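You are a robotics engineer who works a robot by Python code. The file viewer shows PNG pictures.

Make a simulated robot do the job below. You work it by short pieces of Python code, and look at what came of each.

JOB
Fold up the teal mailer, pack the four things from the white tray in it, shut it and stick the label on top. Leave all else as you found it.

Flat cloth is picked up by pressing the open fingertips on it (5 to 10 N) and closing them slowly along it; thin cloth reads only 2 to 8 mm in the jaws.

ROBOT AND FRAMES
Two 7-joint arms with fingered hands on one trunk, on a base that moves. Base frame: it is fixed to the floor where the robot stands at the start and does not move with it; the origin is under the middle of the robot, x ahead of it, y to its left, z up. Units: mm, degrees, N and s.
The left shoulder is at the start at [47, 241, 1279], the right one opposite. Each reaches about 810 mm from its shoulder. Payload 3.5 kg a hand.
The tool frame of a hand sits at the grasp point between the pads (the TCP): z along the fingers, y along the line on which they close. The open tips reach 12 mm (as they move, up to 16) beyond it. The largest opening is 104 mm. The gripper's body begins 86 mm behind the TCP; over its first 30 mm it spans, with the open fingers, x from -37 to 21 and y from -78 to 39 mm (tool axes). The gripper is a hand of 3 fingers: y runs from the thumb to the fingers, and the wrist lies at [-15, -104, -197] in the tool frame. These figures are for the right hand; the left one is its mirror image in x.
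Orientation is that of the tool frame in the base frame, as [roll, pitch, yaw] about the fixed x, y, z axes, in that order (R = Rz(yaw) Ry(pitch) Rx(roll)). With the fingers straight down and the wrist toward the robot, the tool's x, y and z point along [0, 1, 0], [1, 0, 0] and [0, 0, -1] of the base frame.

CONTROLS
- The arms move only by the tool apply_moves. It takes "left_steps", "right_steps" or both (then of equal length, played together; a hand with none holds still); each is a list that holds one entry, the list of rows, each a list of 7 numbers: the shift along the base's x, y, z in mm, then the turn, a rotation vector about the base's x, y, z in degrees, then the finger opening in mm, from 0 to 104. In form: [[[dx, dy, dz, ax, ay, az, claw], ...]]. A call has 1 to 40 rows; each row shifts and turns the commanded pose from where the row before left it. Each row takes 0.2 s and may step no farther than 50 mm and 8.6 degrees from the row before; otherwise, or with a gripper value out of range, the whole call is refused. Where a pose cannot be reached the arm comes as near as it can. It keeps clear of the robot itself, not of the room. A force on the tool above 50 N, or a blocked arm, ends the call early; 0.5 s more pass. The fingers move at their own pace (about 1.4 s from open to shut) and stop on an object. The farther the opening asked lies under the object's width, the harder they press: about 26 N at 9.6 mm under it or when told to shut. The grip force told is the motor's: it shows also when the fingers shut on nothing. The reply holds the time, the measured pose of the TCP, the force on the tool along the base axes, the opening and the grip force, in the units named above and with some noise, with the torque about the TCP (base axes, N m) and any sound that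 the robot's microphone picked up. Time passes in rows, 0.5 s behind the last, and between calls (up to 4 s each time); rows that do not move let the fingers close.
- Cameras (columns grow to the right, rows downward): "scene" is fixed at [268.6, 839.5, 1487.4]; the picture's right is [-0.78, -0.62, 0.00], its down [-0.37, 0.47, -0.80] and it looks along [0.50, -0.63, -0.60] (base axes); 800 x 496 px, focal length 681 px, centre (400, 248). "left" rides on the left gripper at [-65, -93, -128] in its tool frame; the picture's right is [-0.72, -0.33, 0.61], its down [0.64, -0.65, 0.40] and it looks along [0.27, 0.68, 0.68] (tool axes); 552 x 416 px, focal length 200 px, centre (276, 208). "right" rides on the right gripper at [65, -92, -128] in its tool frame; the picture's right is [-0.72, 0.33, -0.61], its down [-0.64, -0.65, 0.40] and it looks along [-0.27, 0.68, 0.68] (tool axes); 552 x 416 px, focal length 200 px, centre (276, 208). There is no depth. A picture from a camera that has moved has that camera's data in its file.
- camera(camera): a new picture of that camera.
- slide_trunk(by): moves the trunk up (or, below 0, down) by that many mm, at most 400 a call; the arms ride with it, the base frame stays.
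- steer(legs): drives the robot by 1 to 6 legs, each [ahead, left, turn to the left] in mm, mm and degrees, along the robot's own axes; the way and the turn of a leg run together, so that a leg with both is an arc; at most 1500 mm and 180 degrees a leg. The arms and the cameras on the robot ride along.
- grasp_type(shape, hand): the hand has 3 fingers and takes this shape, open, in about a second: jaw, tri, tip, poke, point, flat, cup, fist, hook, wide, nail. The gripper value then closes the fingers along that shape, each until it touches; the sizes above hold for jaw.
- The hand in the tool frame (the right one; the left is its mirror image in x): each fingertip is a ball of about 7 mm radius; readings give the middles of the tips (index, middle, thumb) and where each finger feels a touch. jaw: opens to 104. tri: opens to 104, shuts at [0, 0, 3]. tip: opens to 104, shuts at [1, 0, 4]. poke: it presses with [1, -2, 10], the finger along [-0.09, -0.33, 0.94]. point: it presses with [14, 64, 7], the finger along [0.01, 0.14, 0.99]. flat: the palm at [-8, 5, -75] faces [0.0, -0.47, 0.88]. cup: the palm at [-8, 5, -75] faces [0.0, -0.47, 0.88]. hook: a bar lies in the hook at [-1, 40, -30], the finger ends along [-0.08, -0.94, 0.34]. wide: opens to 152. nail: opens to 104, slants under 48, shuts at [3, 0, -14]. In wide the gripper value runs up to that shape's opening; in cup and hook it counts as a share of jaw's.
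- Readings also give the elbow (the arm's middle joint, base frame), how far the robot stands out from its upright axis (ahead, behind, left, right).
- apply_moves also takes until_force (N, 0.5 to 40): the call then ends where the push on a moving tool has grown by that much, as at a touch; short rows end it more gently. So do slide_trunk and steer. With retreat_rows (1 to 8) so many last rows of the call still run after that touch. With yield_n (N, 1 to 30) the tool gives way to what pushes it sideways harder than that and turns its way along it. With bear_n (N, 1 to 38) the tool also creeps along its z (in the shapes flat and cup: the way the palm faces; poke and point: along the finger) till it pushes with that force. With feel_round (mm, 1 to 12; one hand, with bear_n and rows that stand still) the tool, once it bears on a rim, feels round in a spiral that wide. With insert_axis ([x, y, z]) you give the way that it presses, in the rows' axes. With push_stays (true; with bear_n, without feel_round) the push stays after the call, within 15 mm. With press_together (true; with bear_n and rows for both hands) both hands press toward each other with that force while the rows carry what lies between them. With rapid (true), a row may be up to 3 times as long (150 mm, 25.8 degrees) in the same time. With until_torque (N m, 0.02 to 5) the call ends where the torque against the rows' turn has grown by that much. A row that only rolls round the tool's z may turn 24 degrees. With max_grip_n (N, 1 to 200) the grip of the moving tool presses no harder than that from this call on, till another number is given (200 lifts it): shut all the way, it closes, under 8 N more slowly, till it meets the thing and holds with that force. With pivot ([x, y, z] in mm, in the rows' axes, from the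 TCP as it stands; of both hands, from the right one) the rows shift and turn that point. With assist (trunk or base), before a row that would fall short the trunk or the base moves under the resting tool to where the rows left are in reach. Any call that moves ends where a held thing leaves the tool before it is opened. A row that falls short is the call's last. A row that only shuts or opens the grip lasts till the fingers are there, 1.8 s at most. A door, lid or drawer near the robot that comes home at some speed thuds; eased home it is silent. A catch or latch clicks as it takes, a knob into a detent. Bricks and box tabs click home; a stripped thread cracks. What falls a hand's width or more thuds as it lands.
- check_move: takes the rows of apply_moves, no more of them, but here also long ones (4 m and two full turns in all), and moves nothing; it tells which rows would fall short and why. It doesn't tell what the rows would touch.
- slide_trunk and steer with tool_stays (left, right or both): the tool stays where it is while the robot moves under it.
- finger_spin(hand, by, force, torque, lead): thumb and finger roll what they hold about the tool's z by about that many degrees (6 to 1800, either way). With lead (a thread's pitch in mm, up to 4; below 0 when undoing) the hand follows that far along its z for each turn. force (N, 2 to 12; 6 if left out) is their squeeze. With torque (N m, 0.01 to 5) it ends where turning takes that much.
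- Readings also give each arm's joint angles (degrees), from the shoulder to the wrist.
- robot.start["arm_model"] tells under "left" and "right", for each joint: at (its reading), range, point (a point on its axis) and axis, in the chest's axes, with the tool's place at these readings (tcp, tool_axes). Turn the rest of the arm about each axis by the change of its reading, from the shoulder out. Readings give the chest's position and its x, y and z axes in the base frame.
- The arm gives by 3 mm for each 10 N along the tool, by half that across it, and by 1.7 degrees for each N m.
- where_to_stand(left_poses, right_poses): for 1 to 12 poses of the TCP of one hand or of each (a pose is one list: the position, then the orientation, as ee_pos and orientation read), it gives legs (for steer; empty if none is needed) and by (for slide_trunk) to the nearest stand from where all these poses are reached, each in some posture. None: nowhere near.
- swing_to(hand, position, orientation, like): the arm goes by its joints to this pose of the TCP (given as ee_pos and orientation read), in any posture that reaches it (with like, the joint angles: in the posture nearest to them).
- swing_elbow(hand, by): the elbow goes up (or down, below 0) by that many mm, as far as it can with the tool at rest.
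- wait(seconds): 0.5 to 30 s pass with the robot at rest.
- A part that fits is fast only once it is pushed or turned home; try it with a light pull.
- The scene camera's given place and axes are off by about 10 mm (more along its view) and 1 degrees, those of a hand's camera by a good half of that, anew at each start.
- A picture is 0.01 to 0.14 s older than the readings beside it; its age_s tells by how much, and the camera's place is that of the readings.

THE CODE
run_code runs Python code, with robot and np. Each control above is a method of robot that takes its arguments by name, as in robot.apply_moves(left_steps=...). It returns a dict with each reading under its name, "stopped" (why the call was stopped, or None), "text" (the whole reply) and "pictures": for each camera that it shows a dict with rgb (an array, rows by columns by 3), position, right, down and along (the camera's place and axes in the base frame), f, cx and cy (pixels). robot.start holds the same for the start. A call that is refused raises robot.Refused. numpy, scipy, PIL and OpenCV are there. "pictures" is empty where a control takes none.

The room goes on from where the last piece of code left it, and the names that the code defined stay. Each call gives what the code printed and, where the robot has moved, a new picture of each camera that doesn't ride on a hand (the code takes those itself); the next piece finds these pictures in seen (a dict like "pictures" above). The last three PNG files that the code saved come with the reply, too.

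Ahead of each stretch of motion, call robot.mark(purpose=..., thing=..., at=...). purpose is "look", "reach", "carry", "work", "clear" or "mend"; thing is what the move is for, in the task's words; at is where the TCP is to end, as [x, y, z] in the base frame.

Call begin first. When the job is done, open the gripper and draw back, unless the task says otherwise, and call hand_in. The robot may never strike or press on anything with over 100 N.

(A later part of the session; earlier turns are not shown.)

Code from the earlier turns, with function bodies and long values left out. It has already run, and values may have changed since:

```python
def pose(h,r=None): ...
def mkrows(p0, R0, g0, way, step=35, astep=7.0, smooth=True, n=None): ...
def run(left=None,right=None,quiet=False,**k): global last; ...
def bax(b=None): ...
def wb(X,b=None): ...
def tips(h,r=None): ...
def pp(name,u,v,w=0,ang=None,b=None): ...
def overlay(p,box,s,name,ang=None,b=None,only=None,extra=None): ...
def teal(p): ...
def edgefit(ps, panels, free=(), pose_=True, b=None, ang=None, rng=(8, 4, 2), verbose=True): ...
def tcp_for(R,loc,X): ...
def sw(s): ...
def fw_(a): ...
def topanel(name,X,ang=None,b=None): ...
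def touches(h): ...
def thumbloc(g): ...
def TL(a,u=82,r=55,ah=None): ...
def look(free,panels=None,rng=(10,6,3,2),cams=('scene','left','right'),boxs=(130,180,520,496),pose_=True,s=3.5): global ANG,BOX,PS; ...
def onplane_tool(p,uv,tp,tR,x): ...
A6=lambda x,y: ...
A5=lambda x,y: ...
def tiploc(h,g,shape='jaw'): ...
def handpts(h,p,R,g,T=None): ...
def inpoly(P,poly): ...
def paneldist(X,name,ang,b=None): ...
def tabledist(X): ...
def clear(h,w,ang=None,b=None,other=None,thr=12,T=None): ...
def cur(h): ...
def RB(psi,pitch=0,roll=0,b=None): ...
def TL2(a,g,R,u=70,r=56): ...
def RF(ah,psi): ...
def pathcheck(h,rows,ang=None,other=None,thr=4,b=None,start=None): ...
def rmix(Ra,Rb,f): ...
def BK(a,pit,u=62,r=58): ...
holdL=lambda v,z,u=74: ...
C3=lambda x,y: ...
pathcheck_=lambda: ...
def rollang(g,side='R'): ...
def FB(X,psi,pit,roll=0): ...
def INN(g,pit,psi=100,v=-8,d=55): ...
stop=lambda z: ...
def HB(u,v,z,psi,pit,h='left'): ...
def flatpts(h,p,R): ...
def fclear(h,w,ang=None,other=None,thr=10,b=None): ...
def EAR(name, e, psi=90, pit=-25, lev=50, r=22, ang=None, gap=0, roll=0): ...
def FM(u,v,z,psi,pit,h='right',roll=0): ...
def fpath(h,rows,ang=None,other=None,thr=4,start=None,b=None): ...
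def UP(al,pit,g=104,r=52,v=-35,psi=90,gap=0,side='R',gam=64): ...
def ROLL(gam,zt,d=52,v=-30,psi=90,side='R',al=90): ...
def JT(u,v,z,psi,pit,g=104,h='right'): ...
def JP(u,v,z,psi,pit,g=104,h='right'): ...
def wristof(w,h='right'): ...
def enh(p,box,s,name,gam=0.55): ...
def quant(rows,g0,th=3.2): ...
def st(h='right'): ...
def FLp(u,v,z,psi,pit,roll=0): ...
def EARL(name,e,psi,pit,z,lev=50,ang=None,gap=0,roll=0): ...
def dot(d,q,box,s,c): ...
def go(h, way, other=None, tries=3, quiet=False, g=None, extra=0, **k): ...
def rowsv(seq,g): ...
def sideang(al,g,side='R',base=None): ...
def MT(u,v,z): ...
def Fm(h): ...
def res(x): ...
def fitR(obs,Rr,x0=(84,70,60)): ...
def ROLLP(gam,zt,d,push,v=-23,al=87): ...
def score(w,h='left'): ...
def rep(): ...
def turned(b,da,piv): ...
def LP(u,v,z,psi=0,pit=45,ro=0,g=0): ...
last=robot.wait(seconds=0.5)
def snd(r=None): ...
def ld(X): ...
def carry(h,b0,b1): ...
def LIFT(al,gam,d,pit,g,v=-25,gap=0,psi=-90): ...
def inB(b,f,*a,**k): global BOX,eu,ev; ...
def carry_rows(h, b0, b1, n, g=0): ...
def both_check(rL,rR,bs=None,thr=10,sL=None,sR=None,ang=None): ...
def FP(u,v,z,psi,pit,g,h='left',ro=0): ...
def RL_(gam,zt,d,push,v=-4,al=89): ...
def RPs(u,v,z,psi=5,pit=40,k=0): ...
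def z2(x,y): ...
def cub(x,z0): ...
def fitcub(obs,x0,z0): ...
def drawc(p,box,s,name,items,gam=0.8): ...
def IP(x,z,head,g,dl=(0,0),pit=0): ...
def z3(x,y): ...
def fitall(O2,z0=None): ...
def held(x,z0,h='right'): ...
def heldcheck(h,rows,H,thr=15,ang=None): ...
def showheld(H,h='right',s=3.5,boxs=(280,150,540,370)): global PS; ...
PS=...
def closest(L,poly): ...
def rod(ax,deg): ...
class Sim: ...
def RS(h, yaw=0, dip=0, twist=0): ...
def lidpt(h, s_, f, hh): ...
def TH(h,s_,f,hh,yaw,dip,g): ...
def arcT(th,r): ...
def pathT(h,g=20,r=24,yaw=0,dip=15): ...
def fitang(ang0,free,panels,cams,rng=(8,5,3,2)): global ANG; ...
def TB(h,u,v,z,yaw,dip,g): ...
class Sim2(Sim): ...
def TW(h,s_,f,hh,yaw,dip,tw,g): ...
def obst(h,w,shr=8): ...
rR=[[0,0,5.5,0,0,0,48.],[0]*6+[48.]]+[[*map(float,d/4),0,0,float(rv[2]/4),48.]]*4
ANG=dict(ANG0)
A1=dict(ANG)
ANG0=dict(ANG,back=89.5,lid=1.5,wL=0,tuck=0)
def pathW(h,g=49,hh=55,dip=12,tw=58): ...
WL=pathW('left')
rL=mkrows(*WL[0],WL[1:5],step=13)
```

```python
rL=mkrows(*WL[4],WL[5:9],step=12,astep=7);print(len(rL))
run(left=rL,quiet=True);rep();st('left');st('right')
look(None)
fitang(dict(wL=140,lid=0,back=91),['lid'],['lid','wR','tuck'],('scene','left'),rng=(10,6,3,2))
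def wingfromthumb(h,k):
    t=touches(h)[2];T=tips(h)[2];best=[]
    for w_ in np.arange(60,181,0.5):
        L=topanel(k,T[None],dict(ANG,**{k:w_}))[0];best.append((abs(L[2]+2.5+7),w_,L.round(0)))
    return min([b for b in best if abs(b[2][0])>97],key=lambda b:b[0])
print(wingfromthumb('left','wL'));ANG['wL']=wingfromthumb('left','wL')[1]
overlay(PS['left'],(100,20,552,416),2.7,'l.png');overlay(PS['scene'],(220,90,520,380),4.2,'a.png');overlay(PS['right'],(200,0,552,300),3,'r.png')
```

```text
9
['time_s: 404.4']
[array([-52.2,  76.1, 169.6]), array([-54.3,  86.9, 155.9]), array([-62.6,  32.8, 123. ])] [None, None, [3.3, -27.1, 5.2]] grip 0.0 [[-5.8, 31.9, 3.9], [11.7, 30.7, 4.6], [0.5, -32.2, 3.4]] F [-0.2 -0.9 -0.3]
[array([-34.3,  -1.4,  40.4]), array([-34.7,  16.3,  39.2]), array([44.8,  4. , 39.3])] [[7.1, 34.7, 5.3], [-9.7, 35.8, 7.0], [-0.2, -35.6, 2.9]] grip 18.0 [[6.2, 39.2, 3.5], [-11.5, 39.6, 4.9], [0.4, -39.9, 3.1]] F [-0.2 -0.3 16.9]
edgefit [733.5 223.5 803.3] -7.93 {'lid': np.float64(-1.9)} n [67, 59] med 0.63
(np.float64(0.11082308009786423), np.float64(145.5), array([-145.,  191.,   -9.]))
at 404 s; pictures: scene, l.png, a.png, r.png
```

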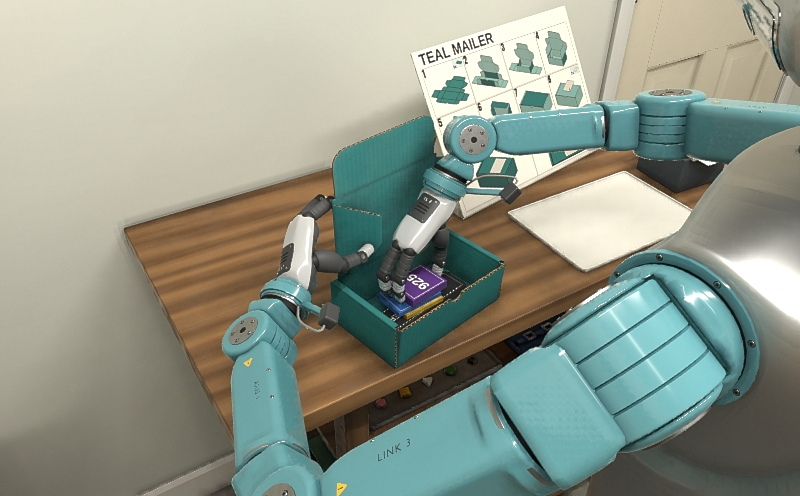

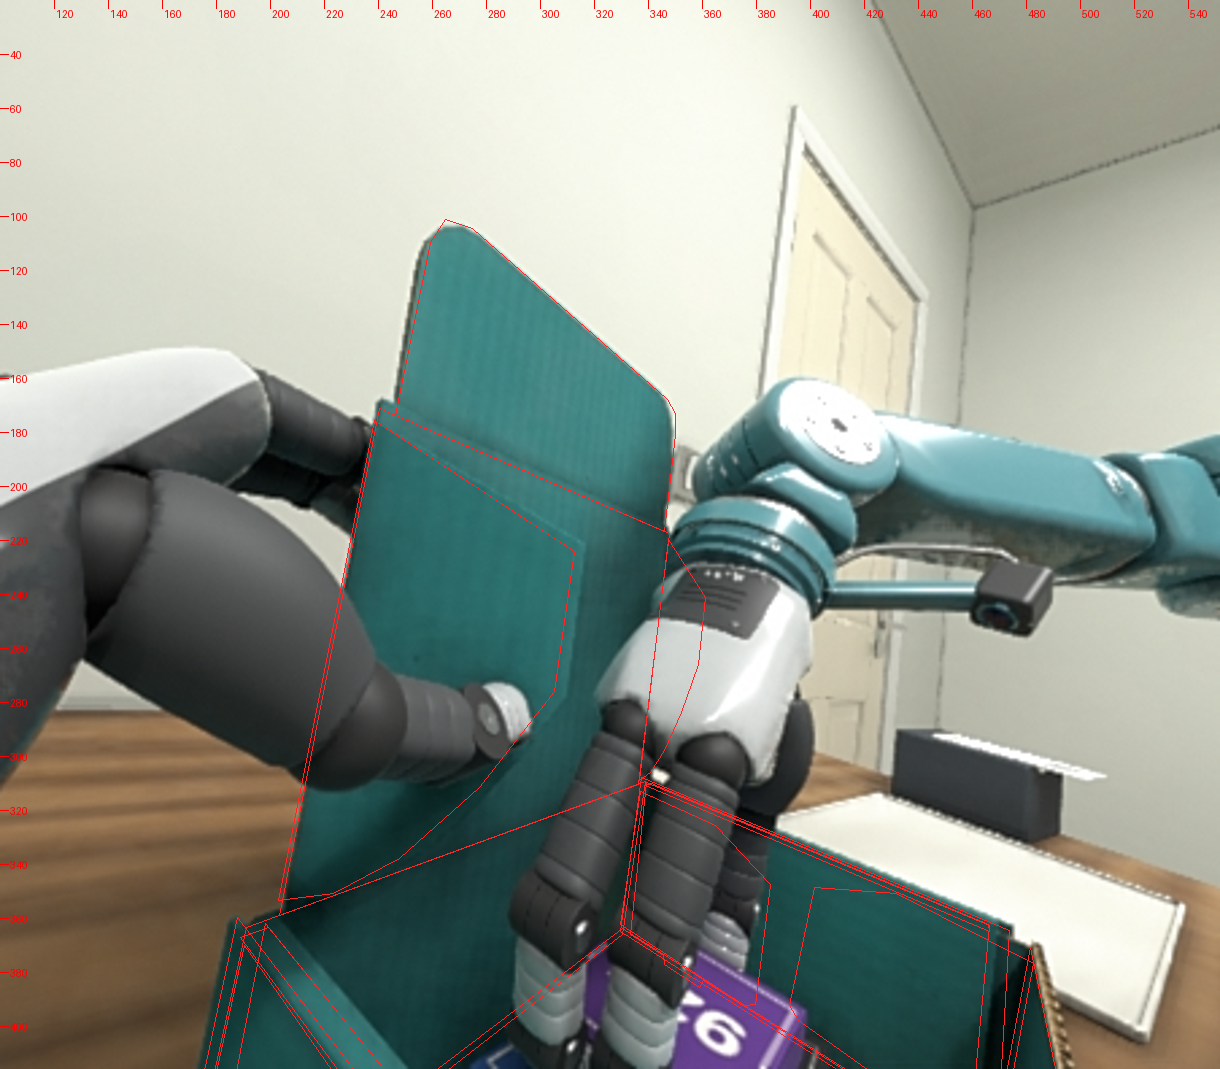

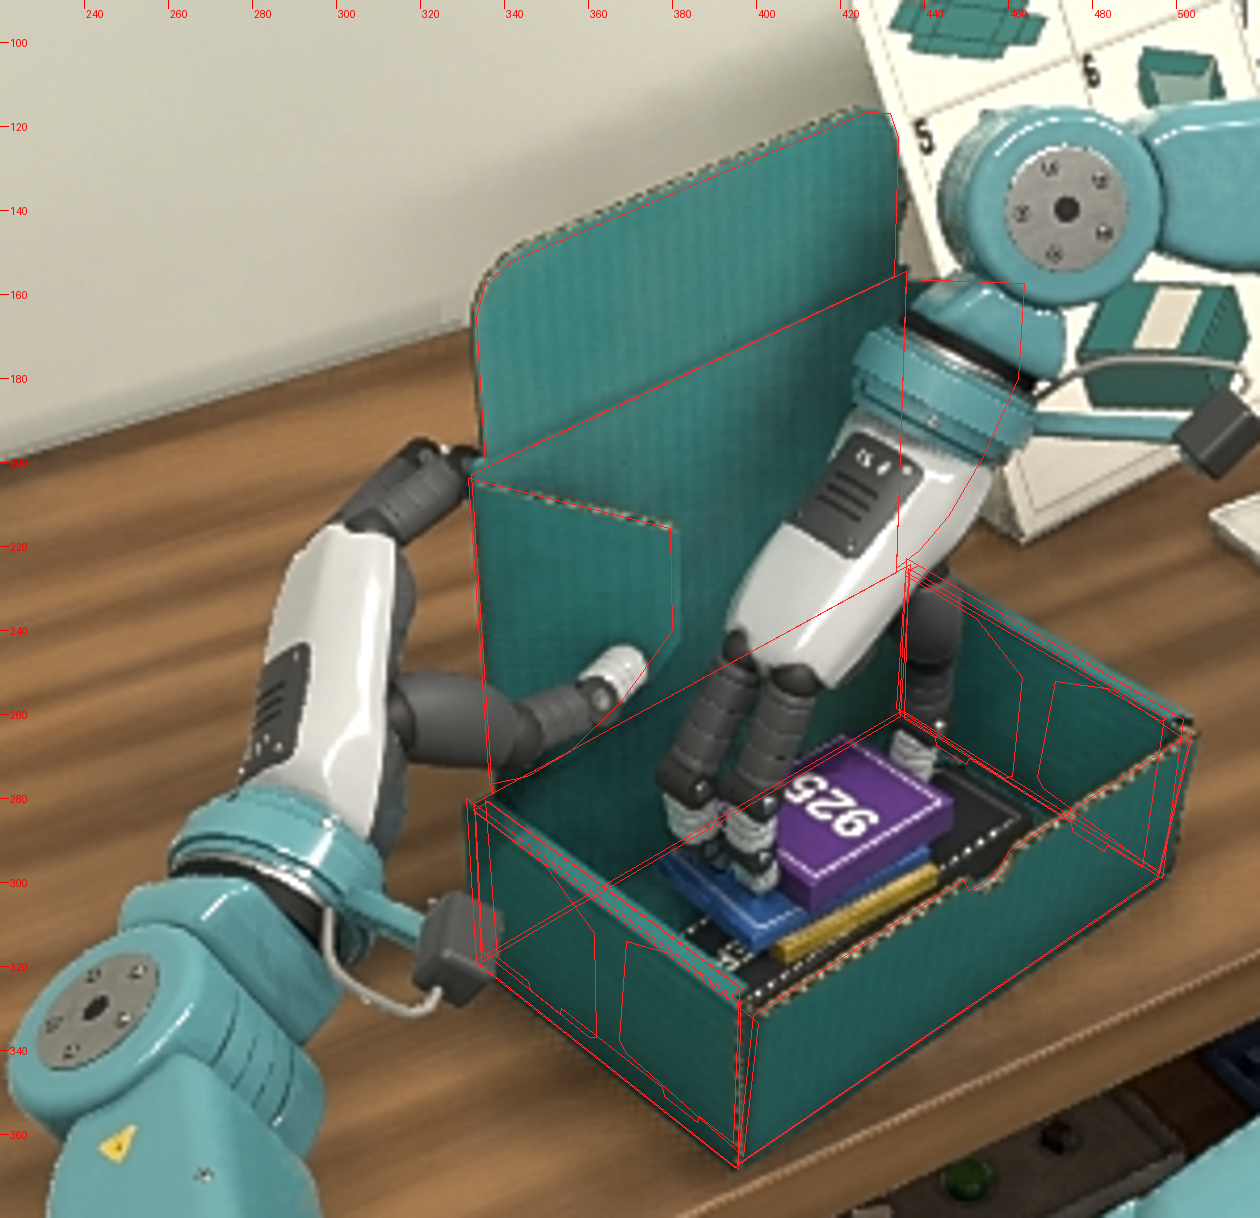

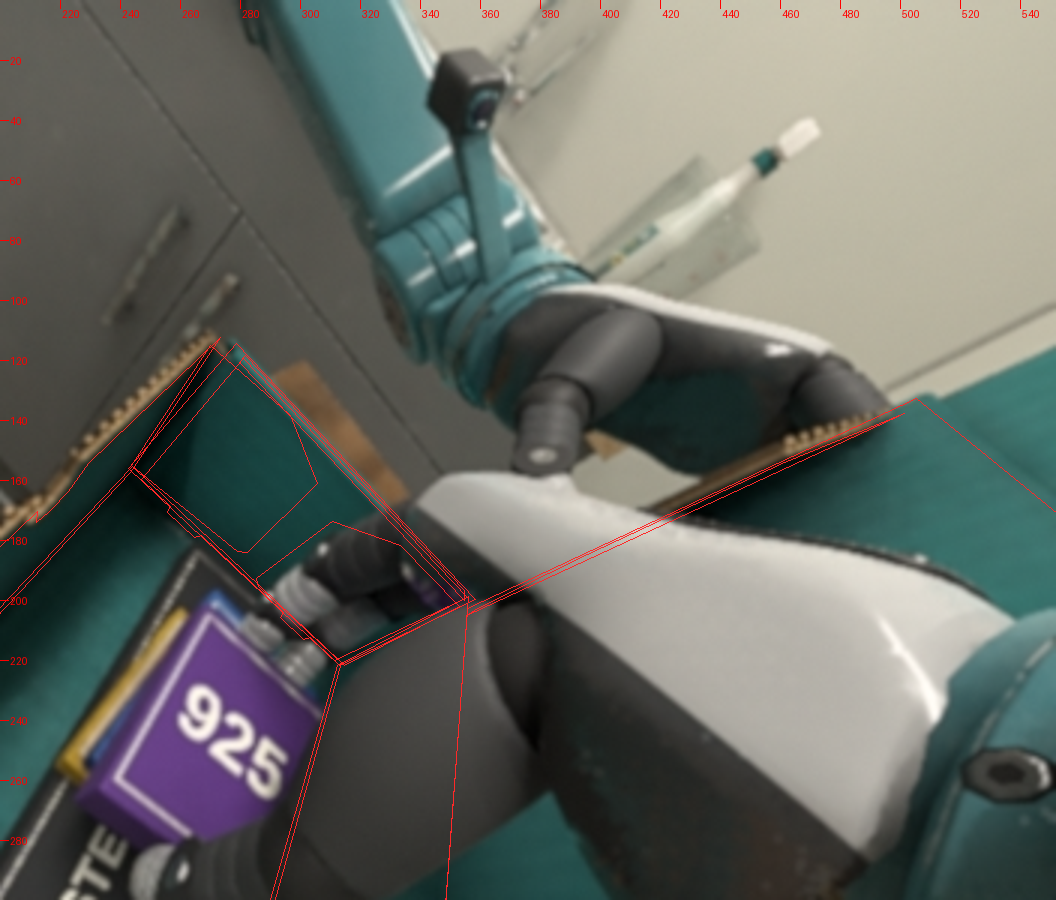

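```python
wE=TW('left',43,24,55,0,12,60,49)
rL=mkrows(*WL[8],[wE],n=3)
run(left=rL,quiet=True);rep();st('left');st('right')
look(None)
fitang(dict(wL=160,lid=2,back=91),['lid'],['lid','wR','tuck'],('scene','left'),rng=(8,5,3,2))
print(wingfromthumb('left','wL'));ANG['wL']=wingfromthumb('left','wL')[1]
overlay(PS['left'],(100,20,552,416),2.7,'l.png');overlay(PS['scene'],(270,100,470,300),6,'a.png');overlay(PS['right'],(340,60,552,260),5,'r.png')
```

```text
['time_s: 406.2']
[array([-39.8,  70.2, 182.3]), array([-41. ,  84.7, 172.5]), array([-52.4,  41.8, 125.2])] [[-15.7, 31.7, -52.8], None, [4.7, -29.9, 4.5]] grip 0.2 [[-5.8, 31.9, 3.9], [11.7, 30.7, 4.6], [-0.7, -32.9, 3.4]] F [-0.6 -0.5 -0.1]
[array([-34.3,  -1.4,  40.4]), array([-34.7,  16.3,  39.2]), array([44.8,  4. , 39.3])] [[6.5, 34.9, 5.9], [-10.3, 35.7, 6.7], [0.4, -35.9, 2.5]] grip 17.7 [[6.2, 39.2, 3.5], [-11.5, 39.6, 4.9], [0.4, -39.9, 3.1]] F [-1.6 -0.8 17.3]
edgefit [733.5 223.5 803.3] -7.93 {'lid': np.float64(0.7)} n [65, 55] med 0.25
(np.float64(0.05302579833051979), np.float64(163.0), array([-147.,  194.,   -9.]))
at 406 s; pictures: scene, l.png, a.png, r.png
```

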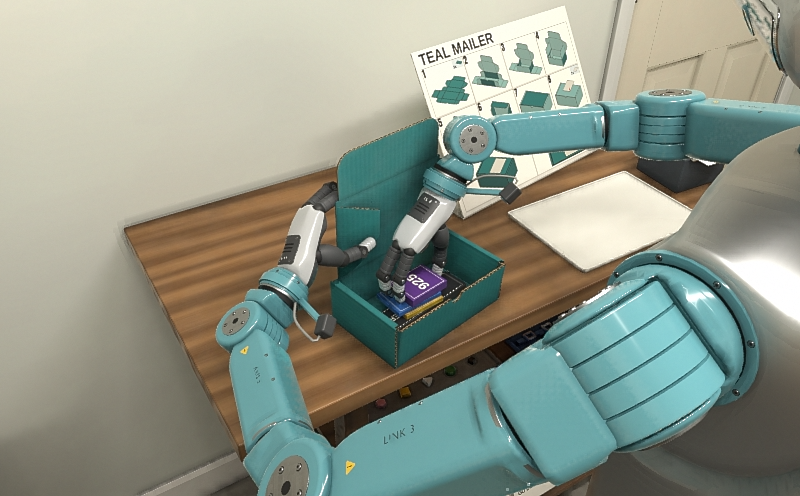

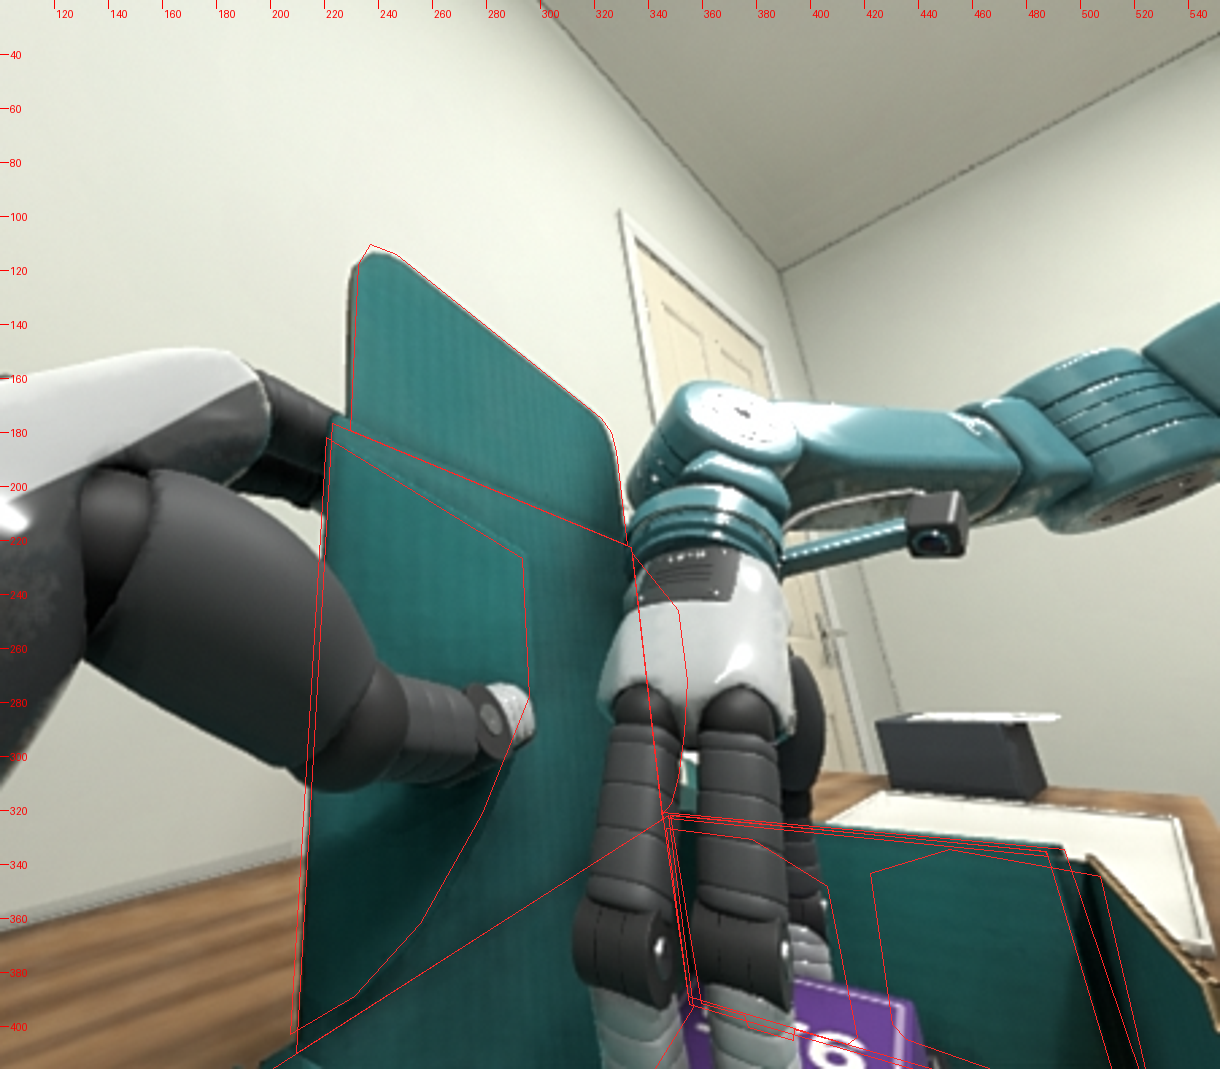

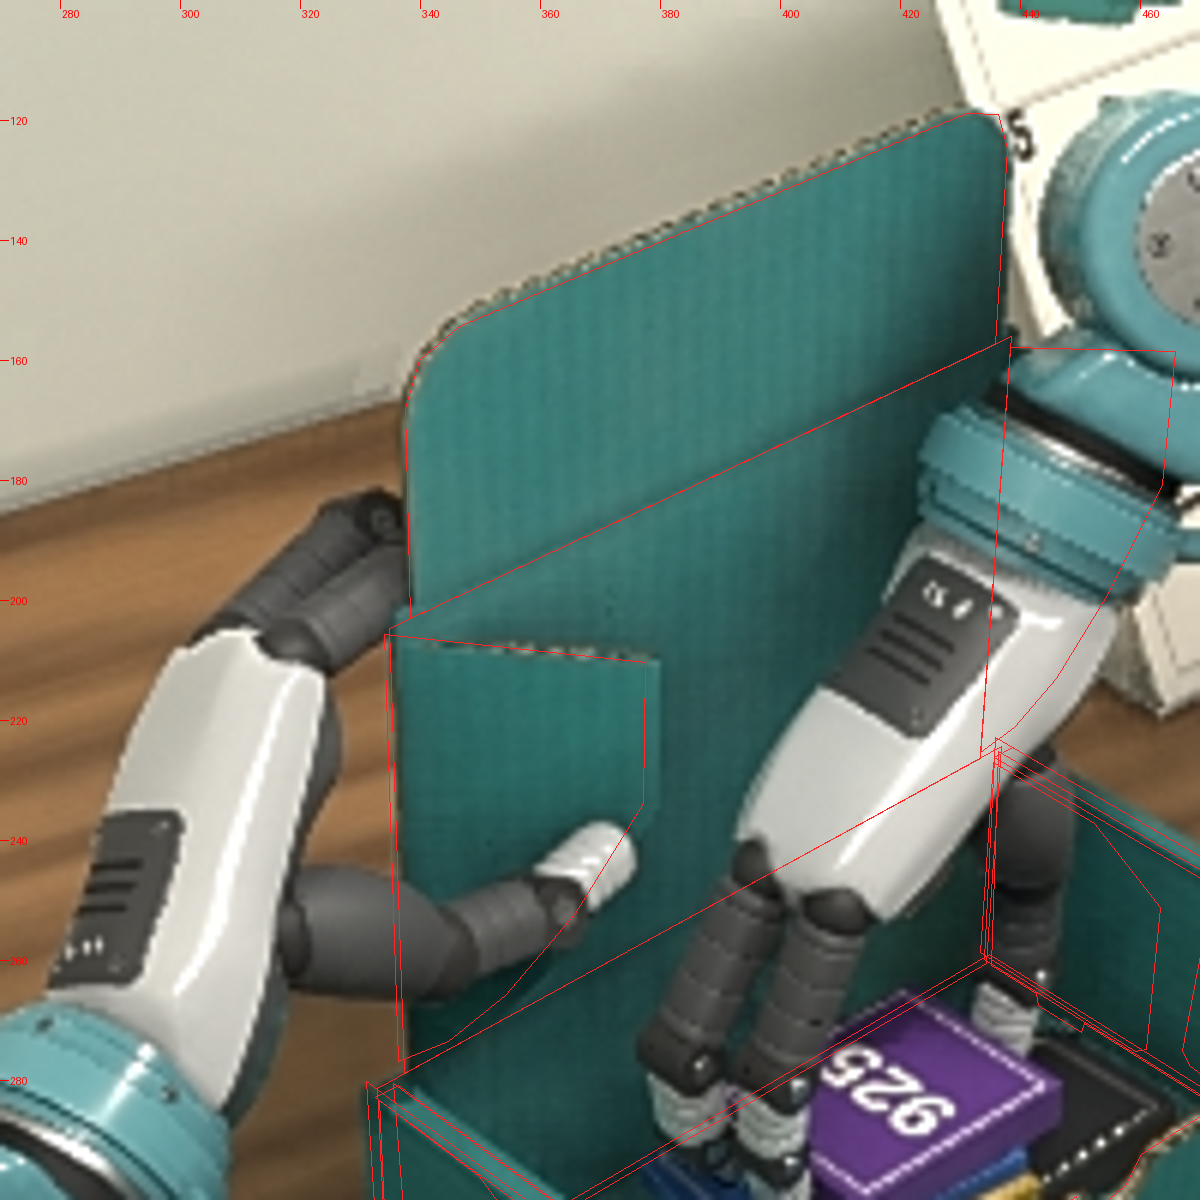

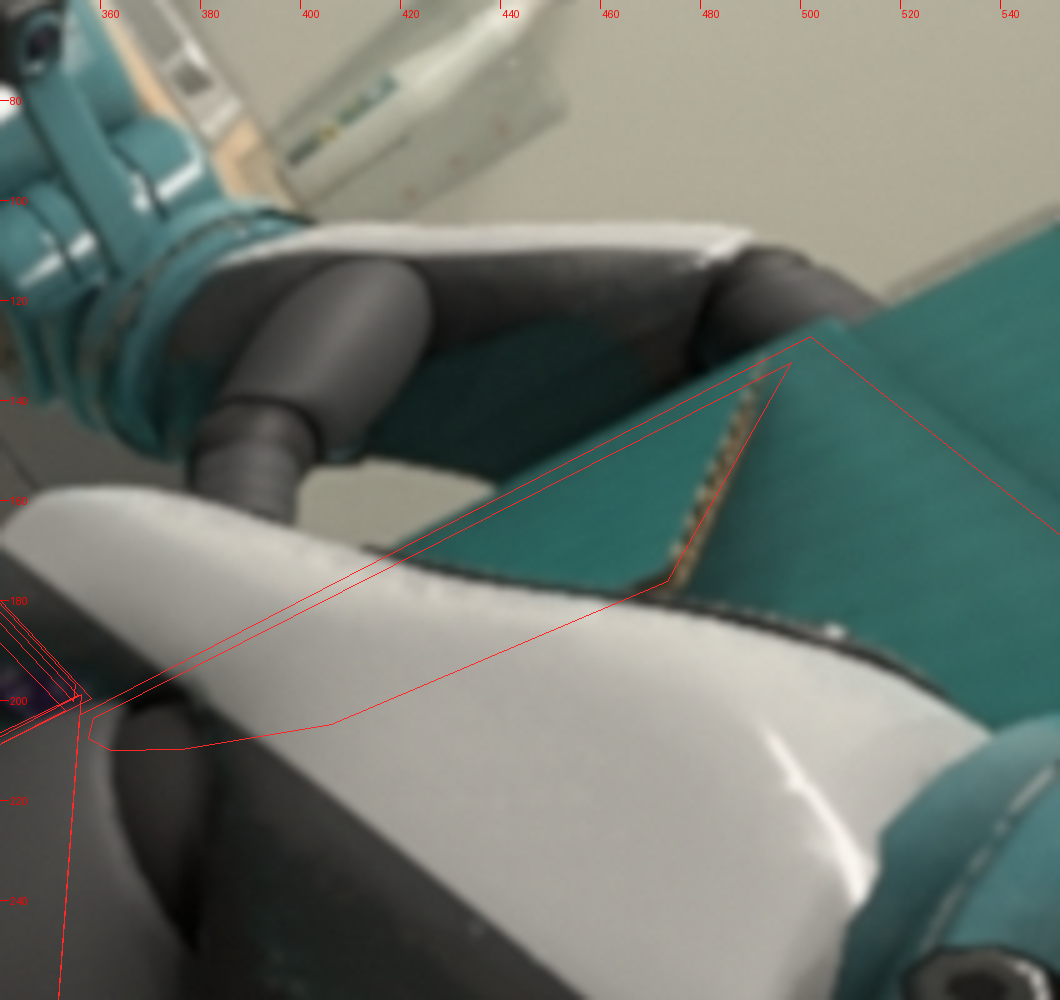

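```python
Wb=[TW('left',30,35,55,0,12,38,49),TW('left',10,47,56,0,14,12,49),TW('left',-14,54,58,2,20,0,49),TW('left',-38,70,62,6,28,0,49)]
rL=mkrows(*wE,Wb,step=20,astep=8);print(len(rL))
print(robot.check_move(left_steps=[rL])['text'])
robot.mark(purpose='clear',thing='left wing of the lid',at=[float(v) for v in Wb[-1][0]])
run(left=rL,quiet=True);rep();st('left');st('right')
look(None)
fitang(dict(wL=93,lid=0,back=91),['lid','wL'],['lid','wL','wR','tuck'],('scene','left','right'),rng=(10,6,3,2))
overlay(PS['left'],(150,20,552,416),3,'l.png');overlay(PS['scene'],(270,100,470,330),5.5,'a.png');overlay(PS['right'],(280,20,552,260),4,'r.png')
```

```text
10
every row is in reach
left fingertips at the last pose, as now bent (base frame): [[812.0, 350.0, 940.0], [812.0, 358.0, 925.0], [747.0, 356.0, 936.0]]
['time_s: 408.7']
[array([-136.1,   61.4,  137. ]), array([-143.5,   59.3,  121.2]), array([-132.5,   -2.1,  132.5])] None grip 0.1 [[-5.8, 31.9, 3.9], [11.7, 30.7, 4.6], [-0.2, -31.6, 3.0]] F [ 0.2 -0.4  0.9]
[array([-34.5,  -1.4,  40.5]), array([-34.8,  16.3,  39.2]), array([44.7,  4. , 39.3])] [[7.4, 35.8, 4.8], [-9.6, 36.2, 7.1], [-0.3, -35.4, 2.8]] grip 18.1 [[6.2, 39.2, 3.5], [-11.5, 39.6, 4.9], [0.4, -39.9, 3.1]] F [ 0.2  0.6 17.4]
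edgefit [733.5 223.5 803.3] -7.93 {'lid': np.float64(-0.9), 'wL': np.float64(86.3)} n [107, 109, 27] med 0.75
at 409 s; pictures: scene, l.png, a.png, r.png
```

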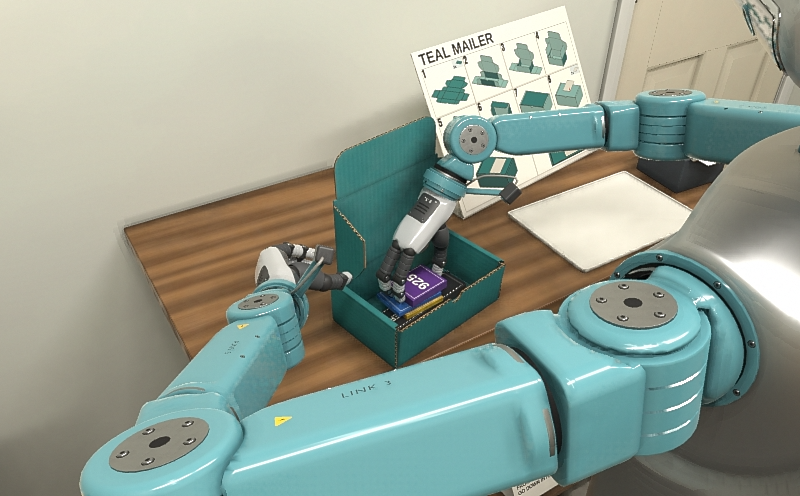

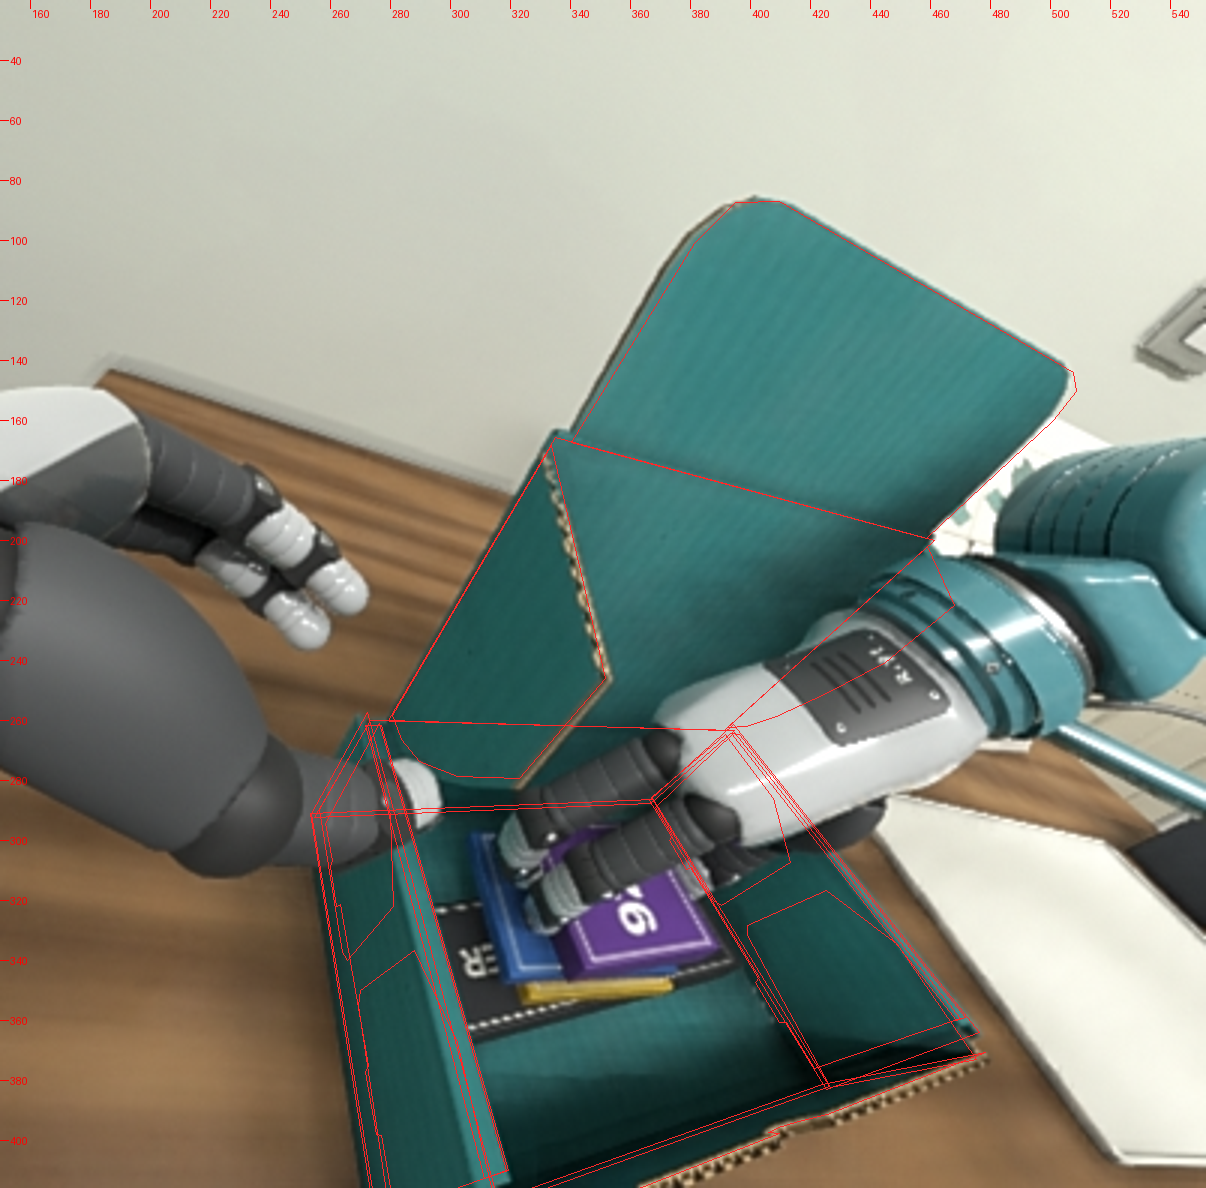

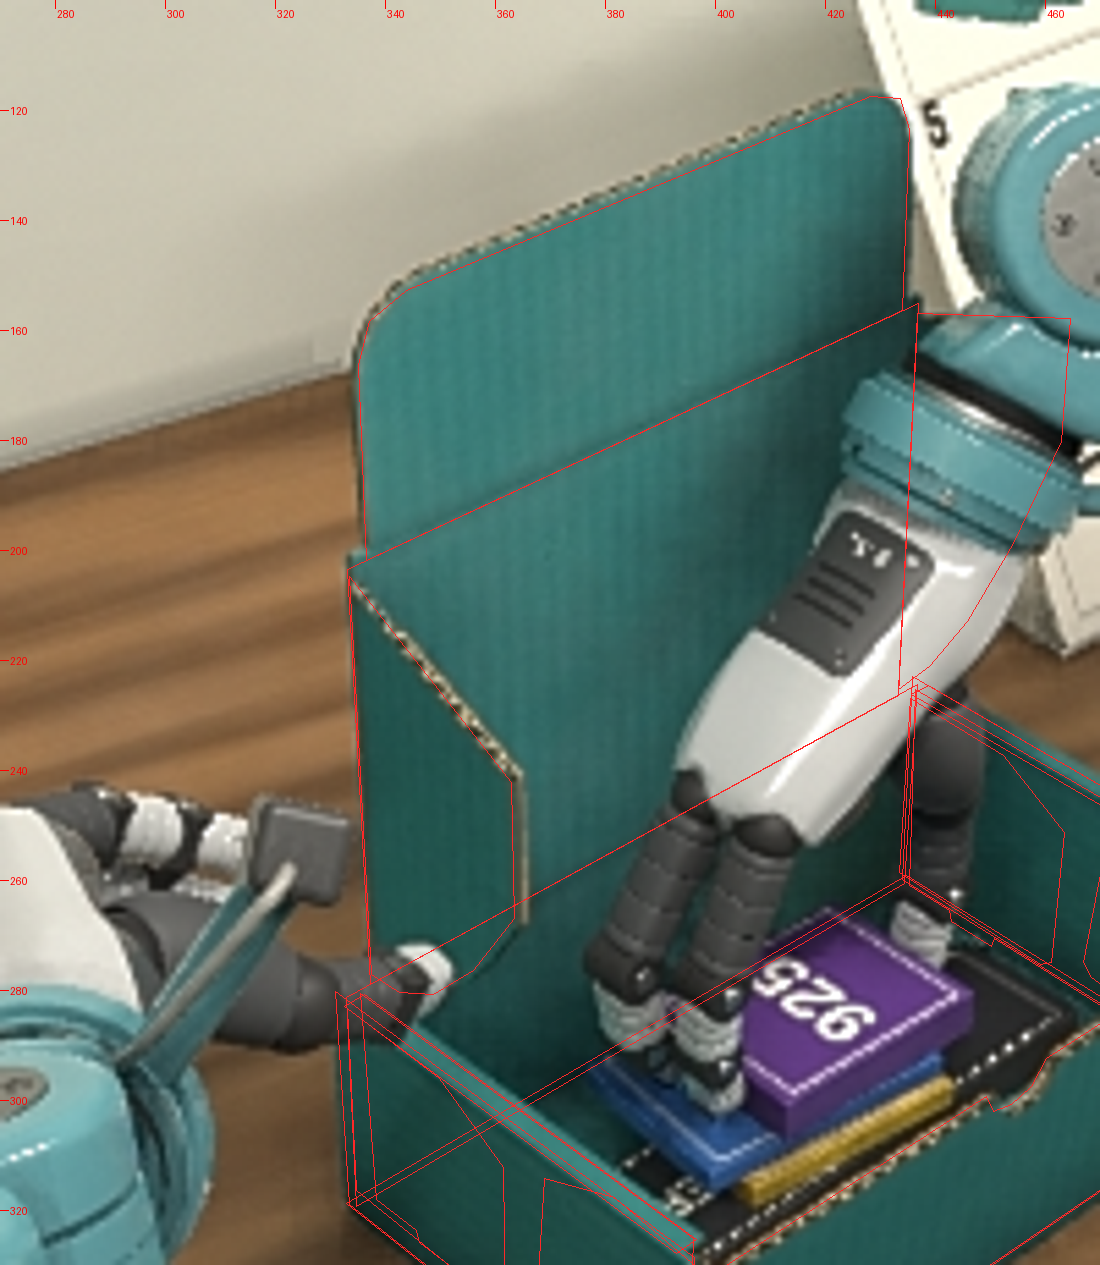

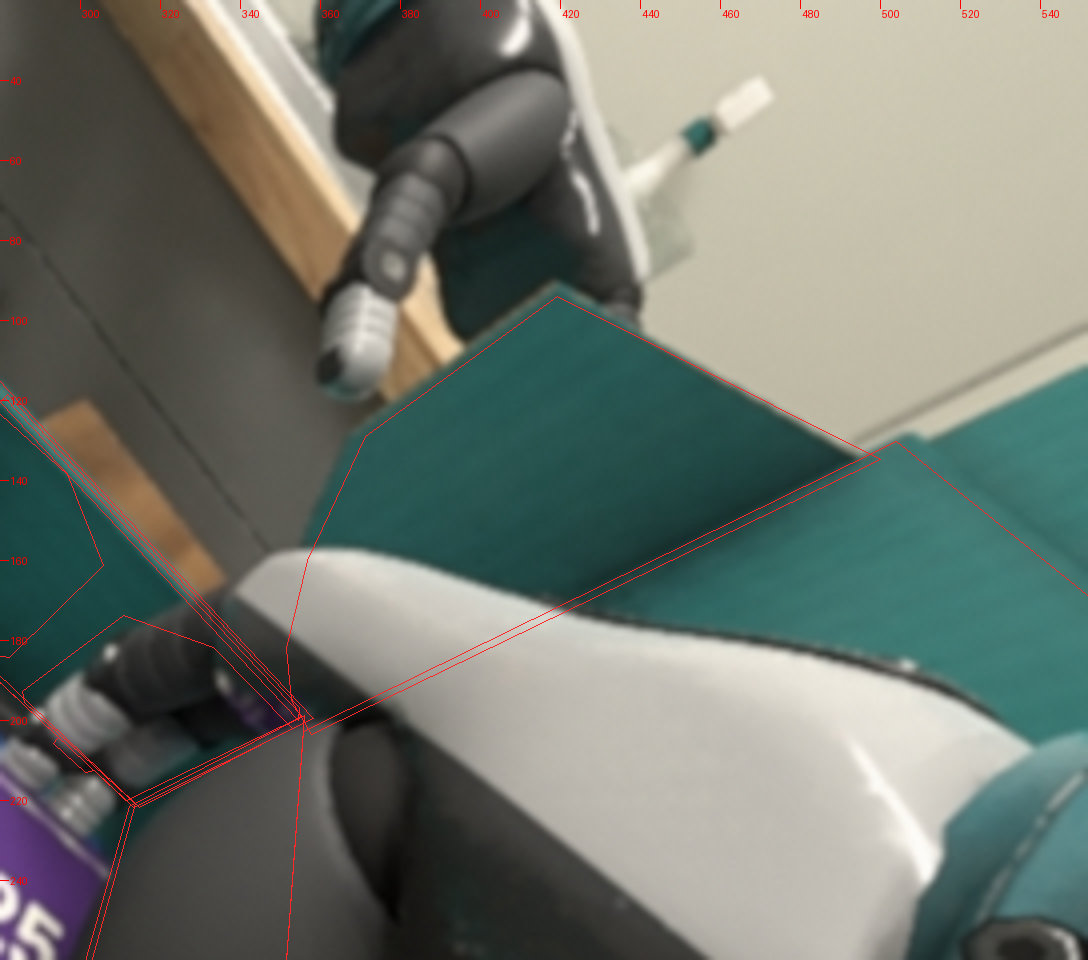

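```python
A1=dict(ANG)
w0=Wb[-1]
Wr=[w0,TW('left',-12,53,56,0,16,0,49),TW('left',8,47,55,0,12,6,49),TW('left',22,41,55,0,12,24,49),TW('left',33,33,55,0,12,42,49),TW('left',43,24,55,0,10,59,49),TW('left',46,17,56,0,8,67,49)]
S_=Sim2(['back','lid','wL','tuck'],A1,0.45,lim=(89,92.6),obst=obst('right',(*pose('right'),66),12));S_.run('left',Wr,ds=2)
rL=mkrows(*w0,Wr[1:],step=17,astep=7.5);print(len(rL),robot.check_move(left_steps=[rL])['text'])
print(clear('left',Wr[-1],dict(ANG0,wL=-179),other=(*pose('right'),66),thr=15))
```

```text
1 [89. -1. 86. -0.] rest [73. -1. 86. -0.] F [ 0. -0.  0.] ['wL/thumb@(-156,193) N0.0 r0.0'] 
   2 [ 89.  -1. 108.  -0.] rest [73. -1. 86. -0.] F [ 0.9  0.4 -0.4] ['wL/thumb@(-149,192) N1.0 r0.5'] 
   3 [ 89.  -0. 125.  -0.] rest [73. -1. 86. -0.] F [1.5 0.3 0.9] ['lid/index@(-68,224) N1.2 r0.5', 'wL/thumb@(-147,193) N1.8 r0.5'] 
   4 [ 89.   2. 142.  -0.] rest [73. -1. 86. -0.] F [1.8 0.7 1.7] ['lid/index@(-54,239) N1.9 r0.5', 'wL/thumb@(-145,195) N2.8 r0.5'] 
   5 [ 89.   5. 161.  -0.] rest [73. -1. 93. -0.] F [2.7 0.9 1.7] ['lid/index@(-44,249) N1.8 r0.5', 'wL/thumb@(-145,196) N3.3 r0.5'] 
   6 [ 89.   6. 170.  -0.] rest [ 73.  -1. 100.  -0.] F [1.1 1.1 2.5] ['lid/index@(-42,254) N2.0 r0.5', 'wL/thumb@(-145,197) N3.4 r0.5'] 
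12 every row is in reach
left fingertips at the last pose, as now bent (base frame): [[808.0, 254.0, 990.0], [823.0, 253.0, 982.0], [790.0, 266.0, 929.0]]
lid/index:-7+indexP:-4+middle:9+middleP:12+palm:15+thumb:10+thumbP:9 wL/index:4+indexP:-1+middle:9+middleP:12+palm:15+thumb:10+thumbP:9 tuck/index:-4+indexP:-5+middle:13+middleP:13
at 409 s; pictures: scene
```

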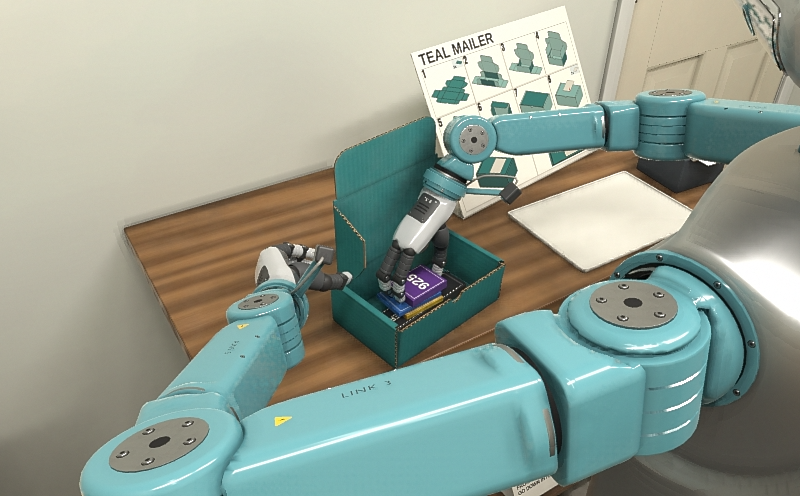

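```python
Wr[-1]=TW('left',46,15.5,56,0,8,69,49)
rL=mkrows(*w0,Wr[1:],step=17,astep=7.5);rL+=[[0]*6+[49.]]
robot.mark(purpose='mend',thing='crease the left wing deeper',at=[float(v) for v in Wr[-1][0]])
run(left=rL,quiet=True);rep();st('left');st('right')
look(None)
fitang(dict(wL=172,lid=3,back=91,tuck=0),['lid','tuck'],['lid','wR','tuck'],('scene','left'),rng=(8,5,3,2))
print(wingfromthumb('left','wL'));ANG['wL']=wingfromthumb('left','wL')[1]
overlay(PS['left'],(100,20,552,416),2.7,'l.png');overlay(PS['scene'],(270,100,470,300),6,'a.png');overlay(PS['right'],(340,60,552,260),5,'r.png')
```

```text
['time_s: 411.7']
[array([-40. ,  68.2, 186.5]), array([-40.3,  84. , 178.9]), array([-48.7,  47.9, 124. ])] [[-15.8, 33.5, -51.8], None, [3.2, -31.5, 4.0]] grip 0.1 [[-5.8, 31.9, 3.9], [11.7, 30.7, 4.6], [-1.6, -34.2, 3.8]] F [-3.9 -1.9 -1.4]
[array([-34.5,  -1.3,  40.4]), array([-34.8,  16.4,  39.2]), array([45.9,  5.2, 39.6])] [[6.9, 37.2, 5.2], [-9.4, 36.6, 7.2], [0.1, -36.4, 3.1]] grip 18.0 [[6.2, 39.2, 3.5], [-11.5, 39.6, 4.9], [-0.7, -41.1, 2.8]] F [-0.3 -1.3 16.3]
edgefit [733.5 223.5 803.3] -7.93 {'lid': np.float64(2.6), 'tuck': np.float64(-4.0)} n [66, 54] med 0.26
(np.float64(0.21737475558109232), np.float64(172.5), array([-147.,  193.,   -9.]))
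at 412 s; pictures: scene, l.png, a.png, r.png
```

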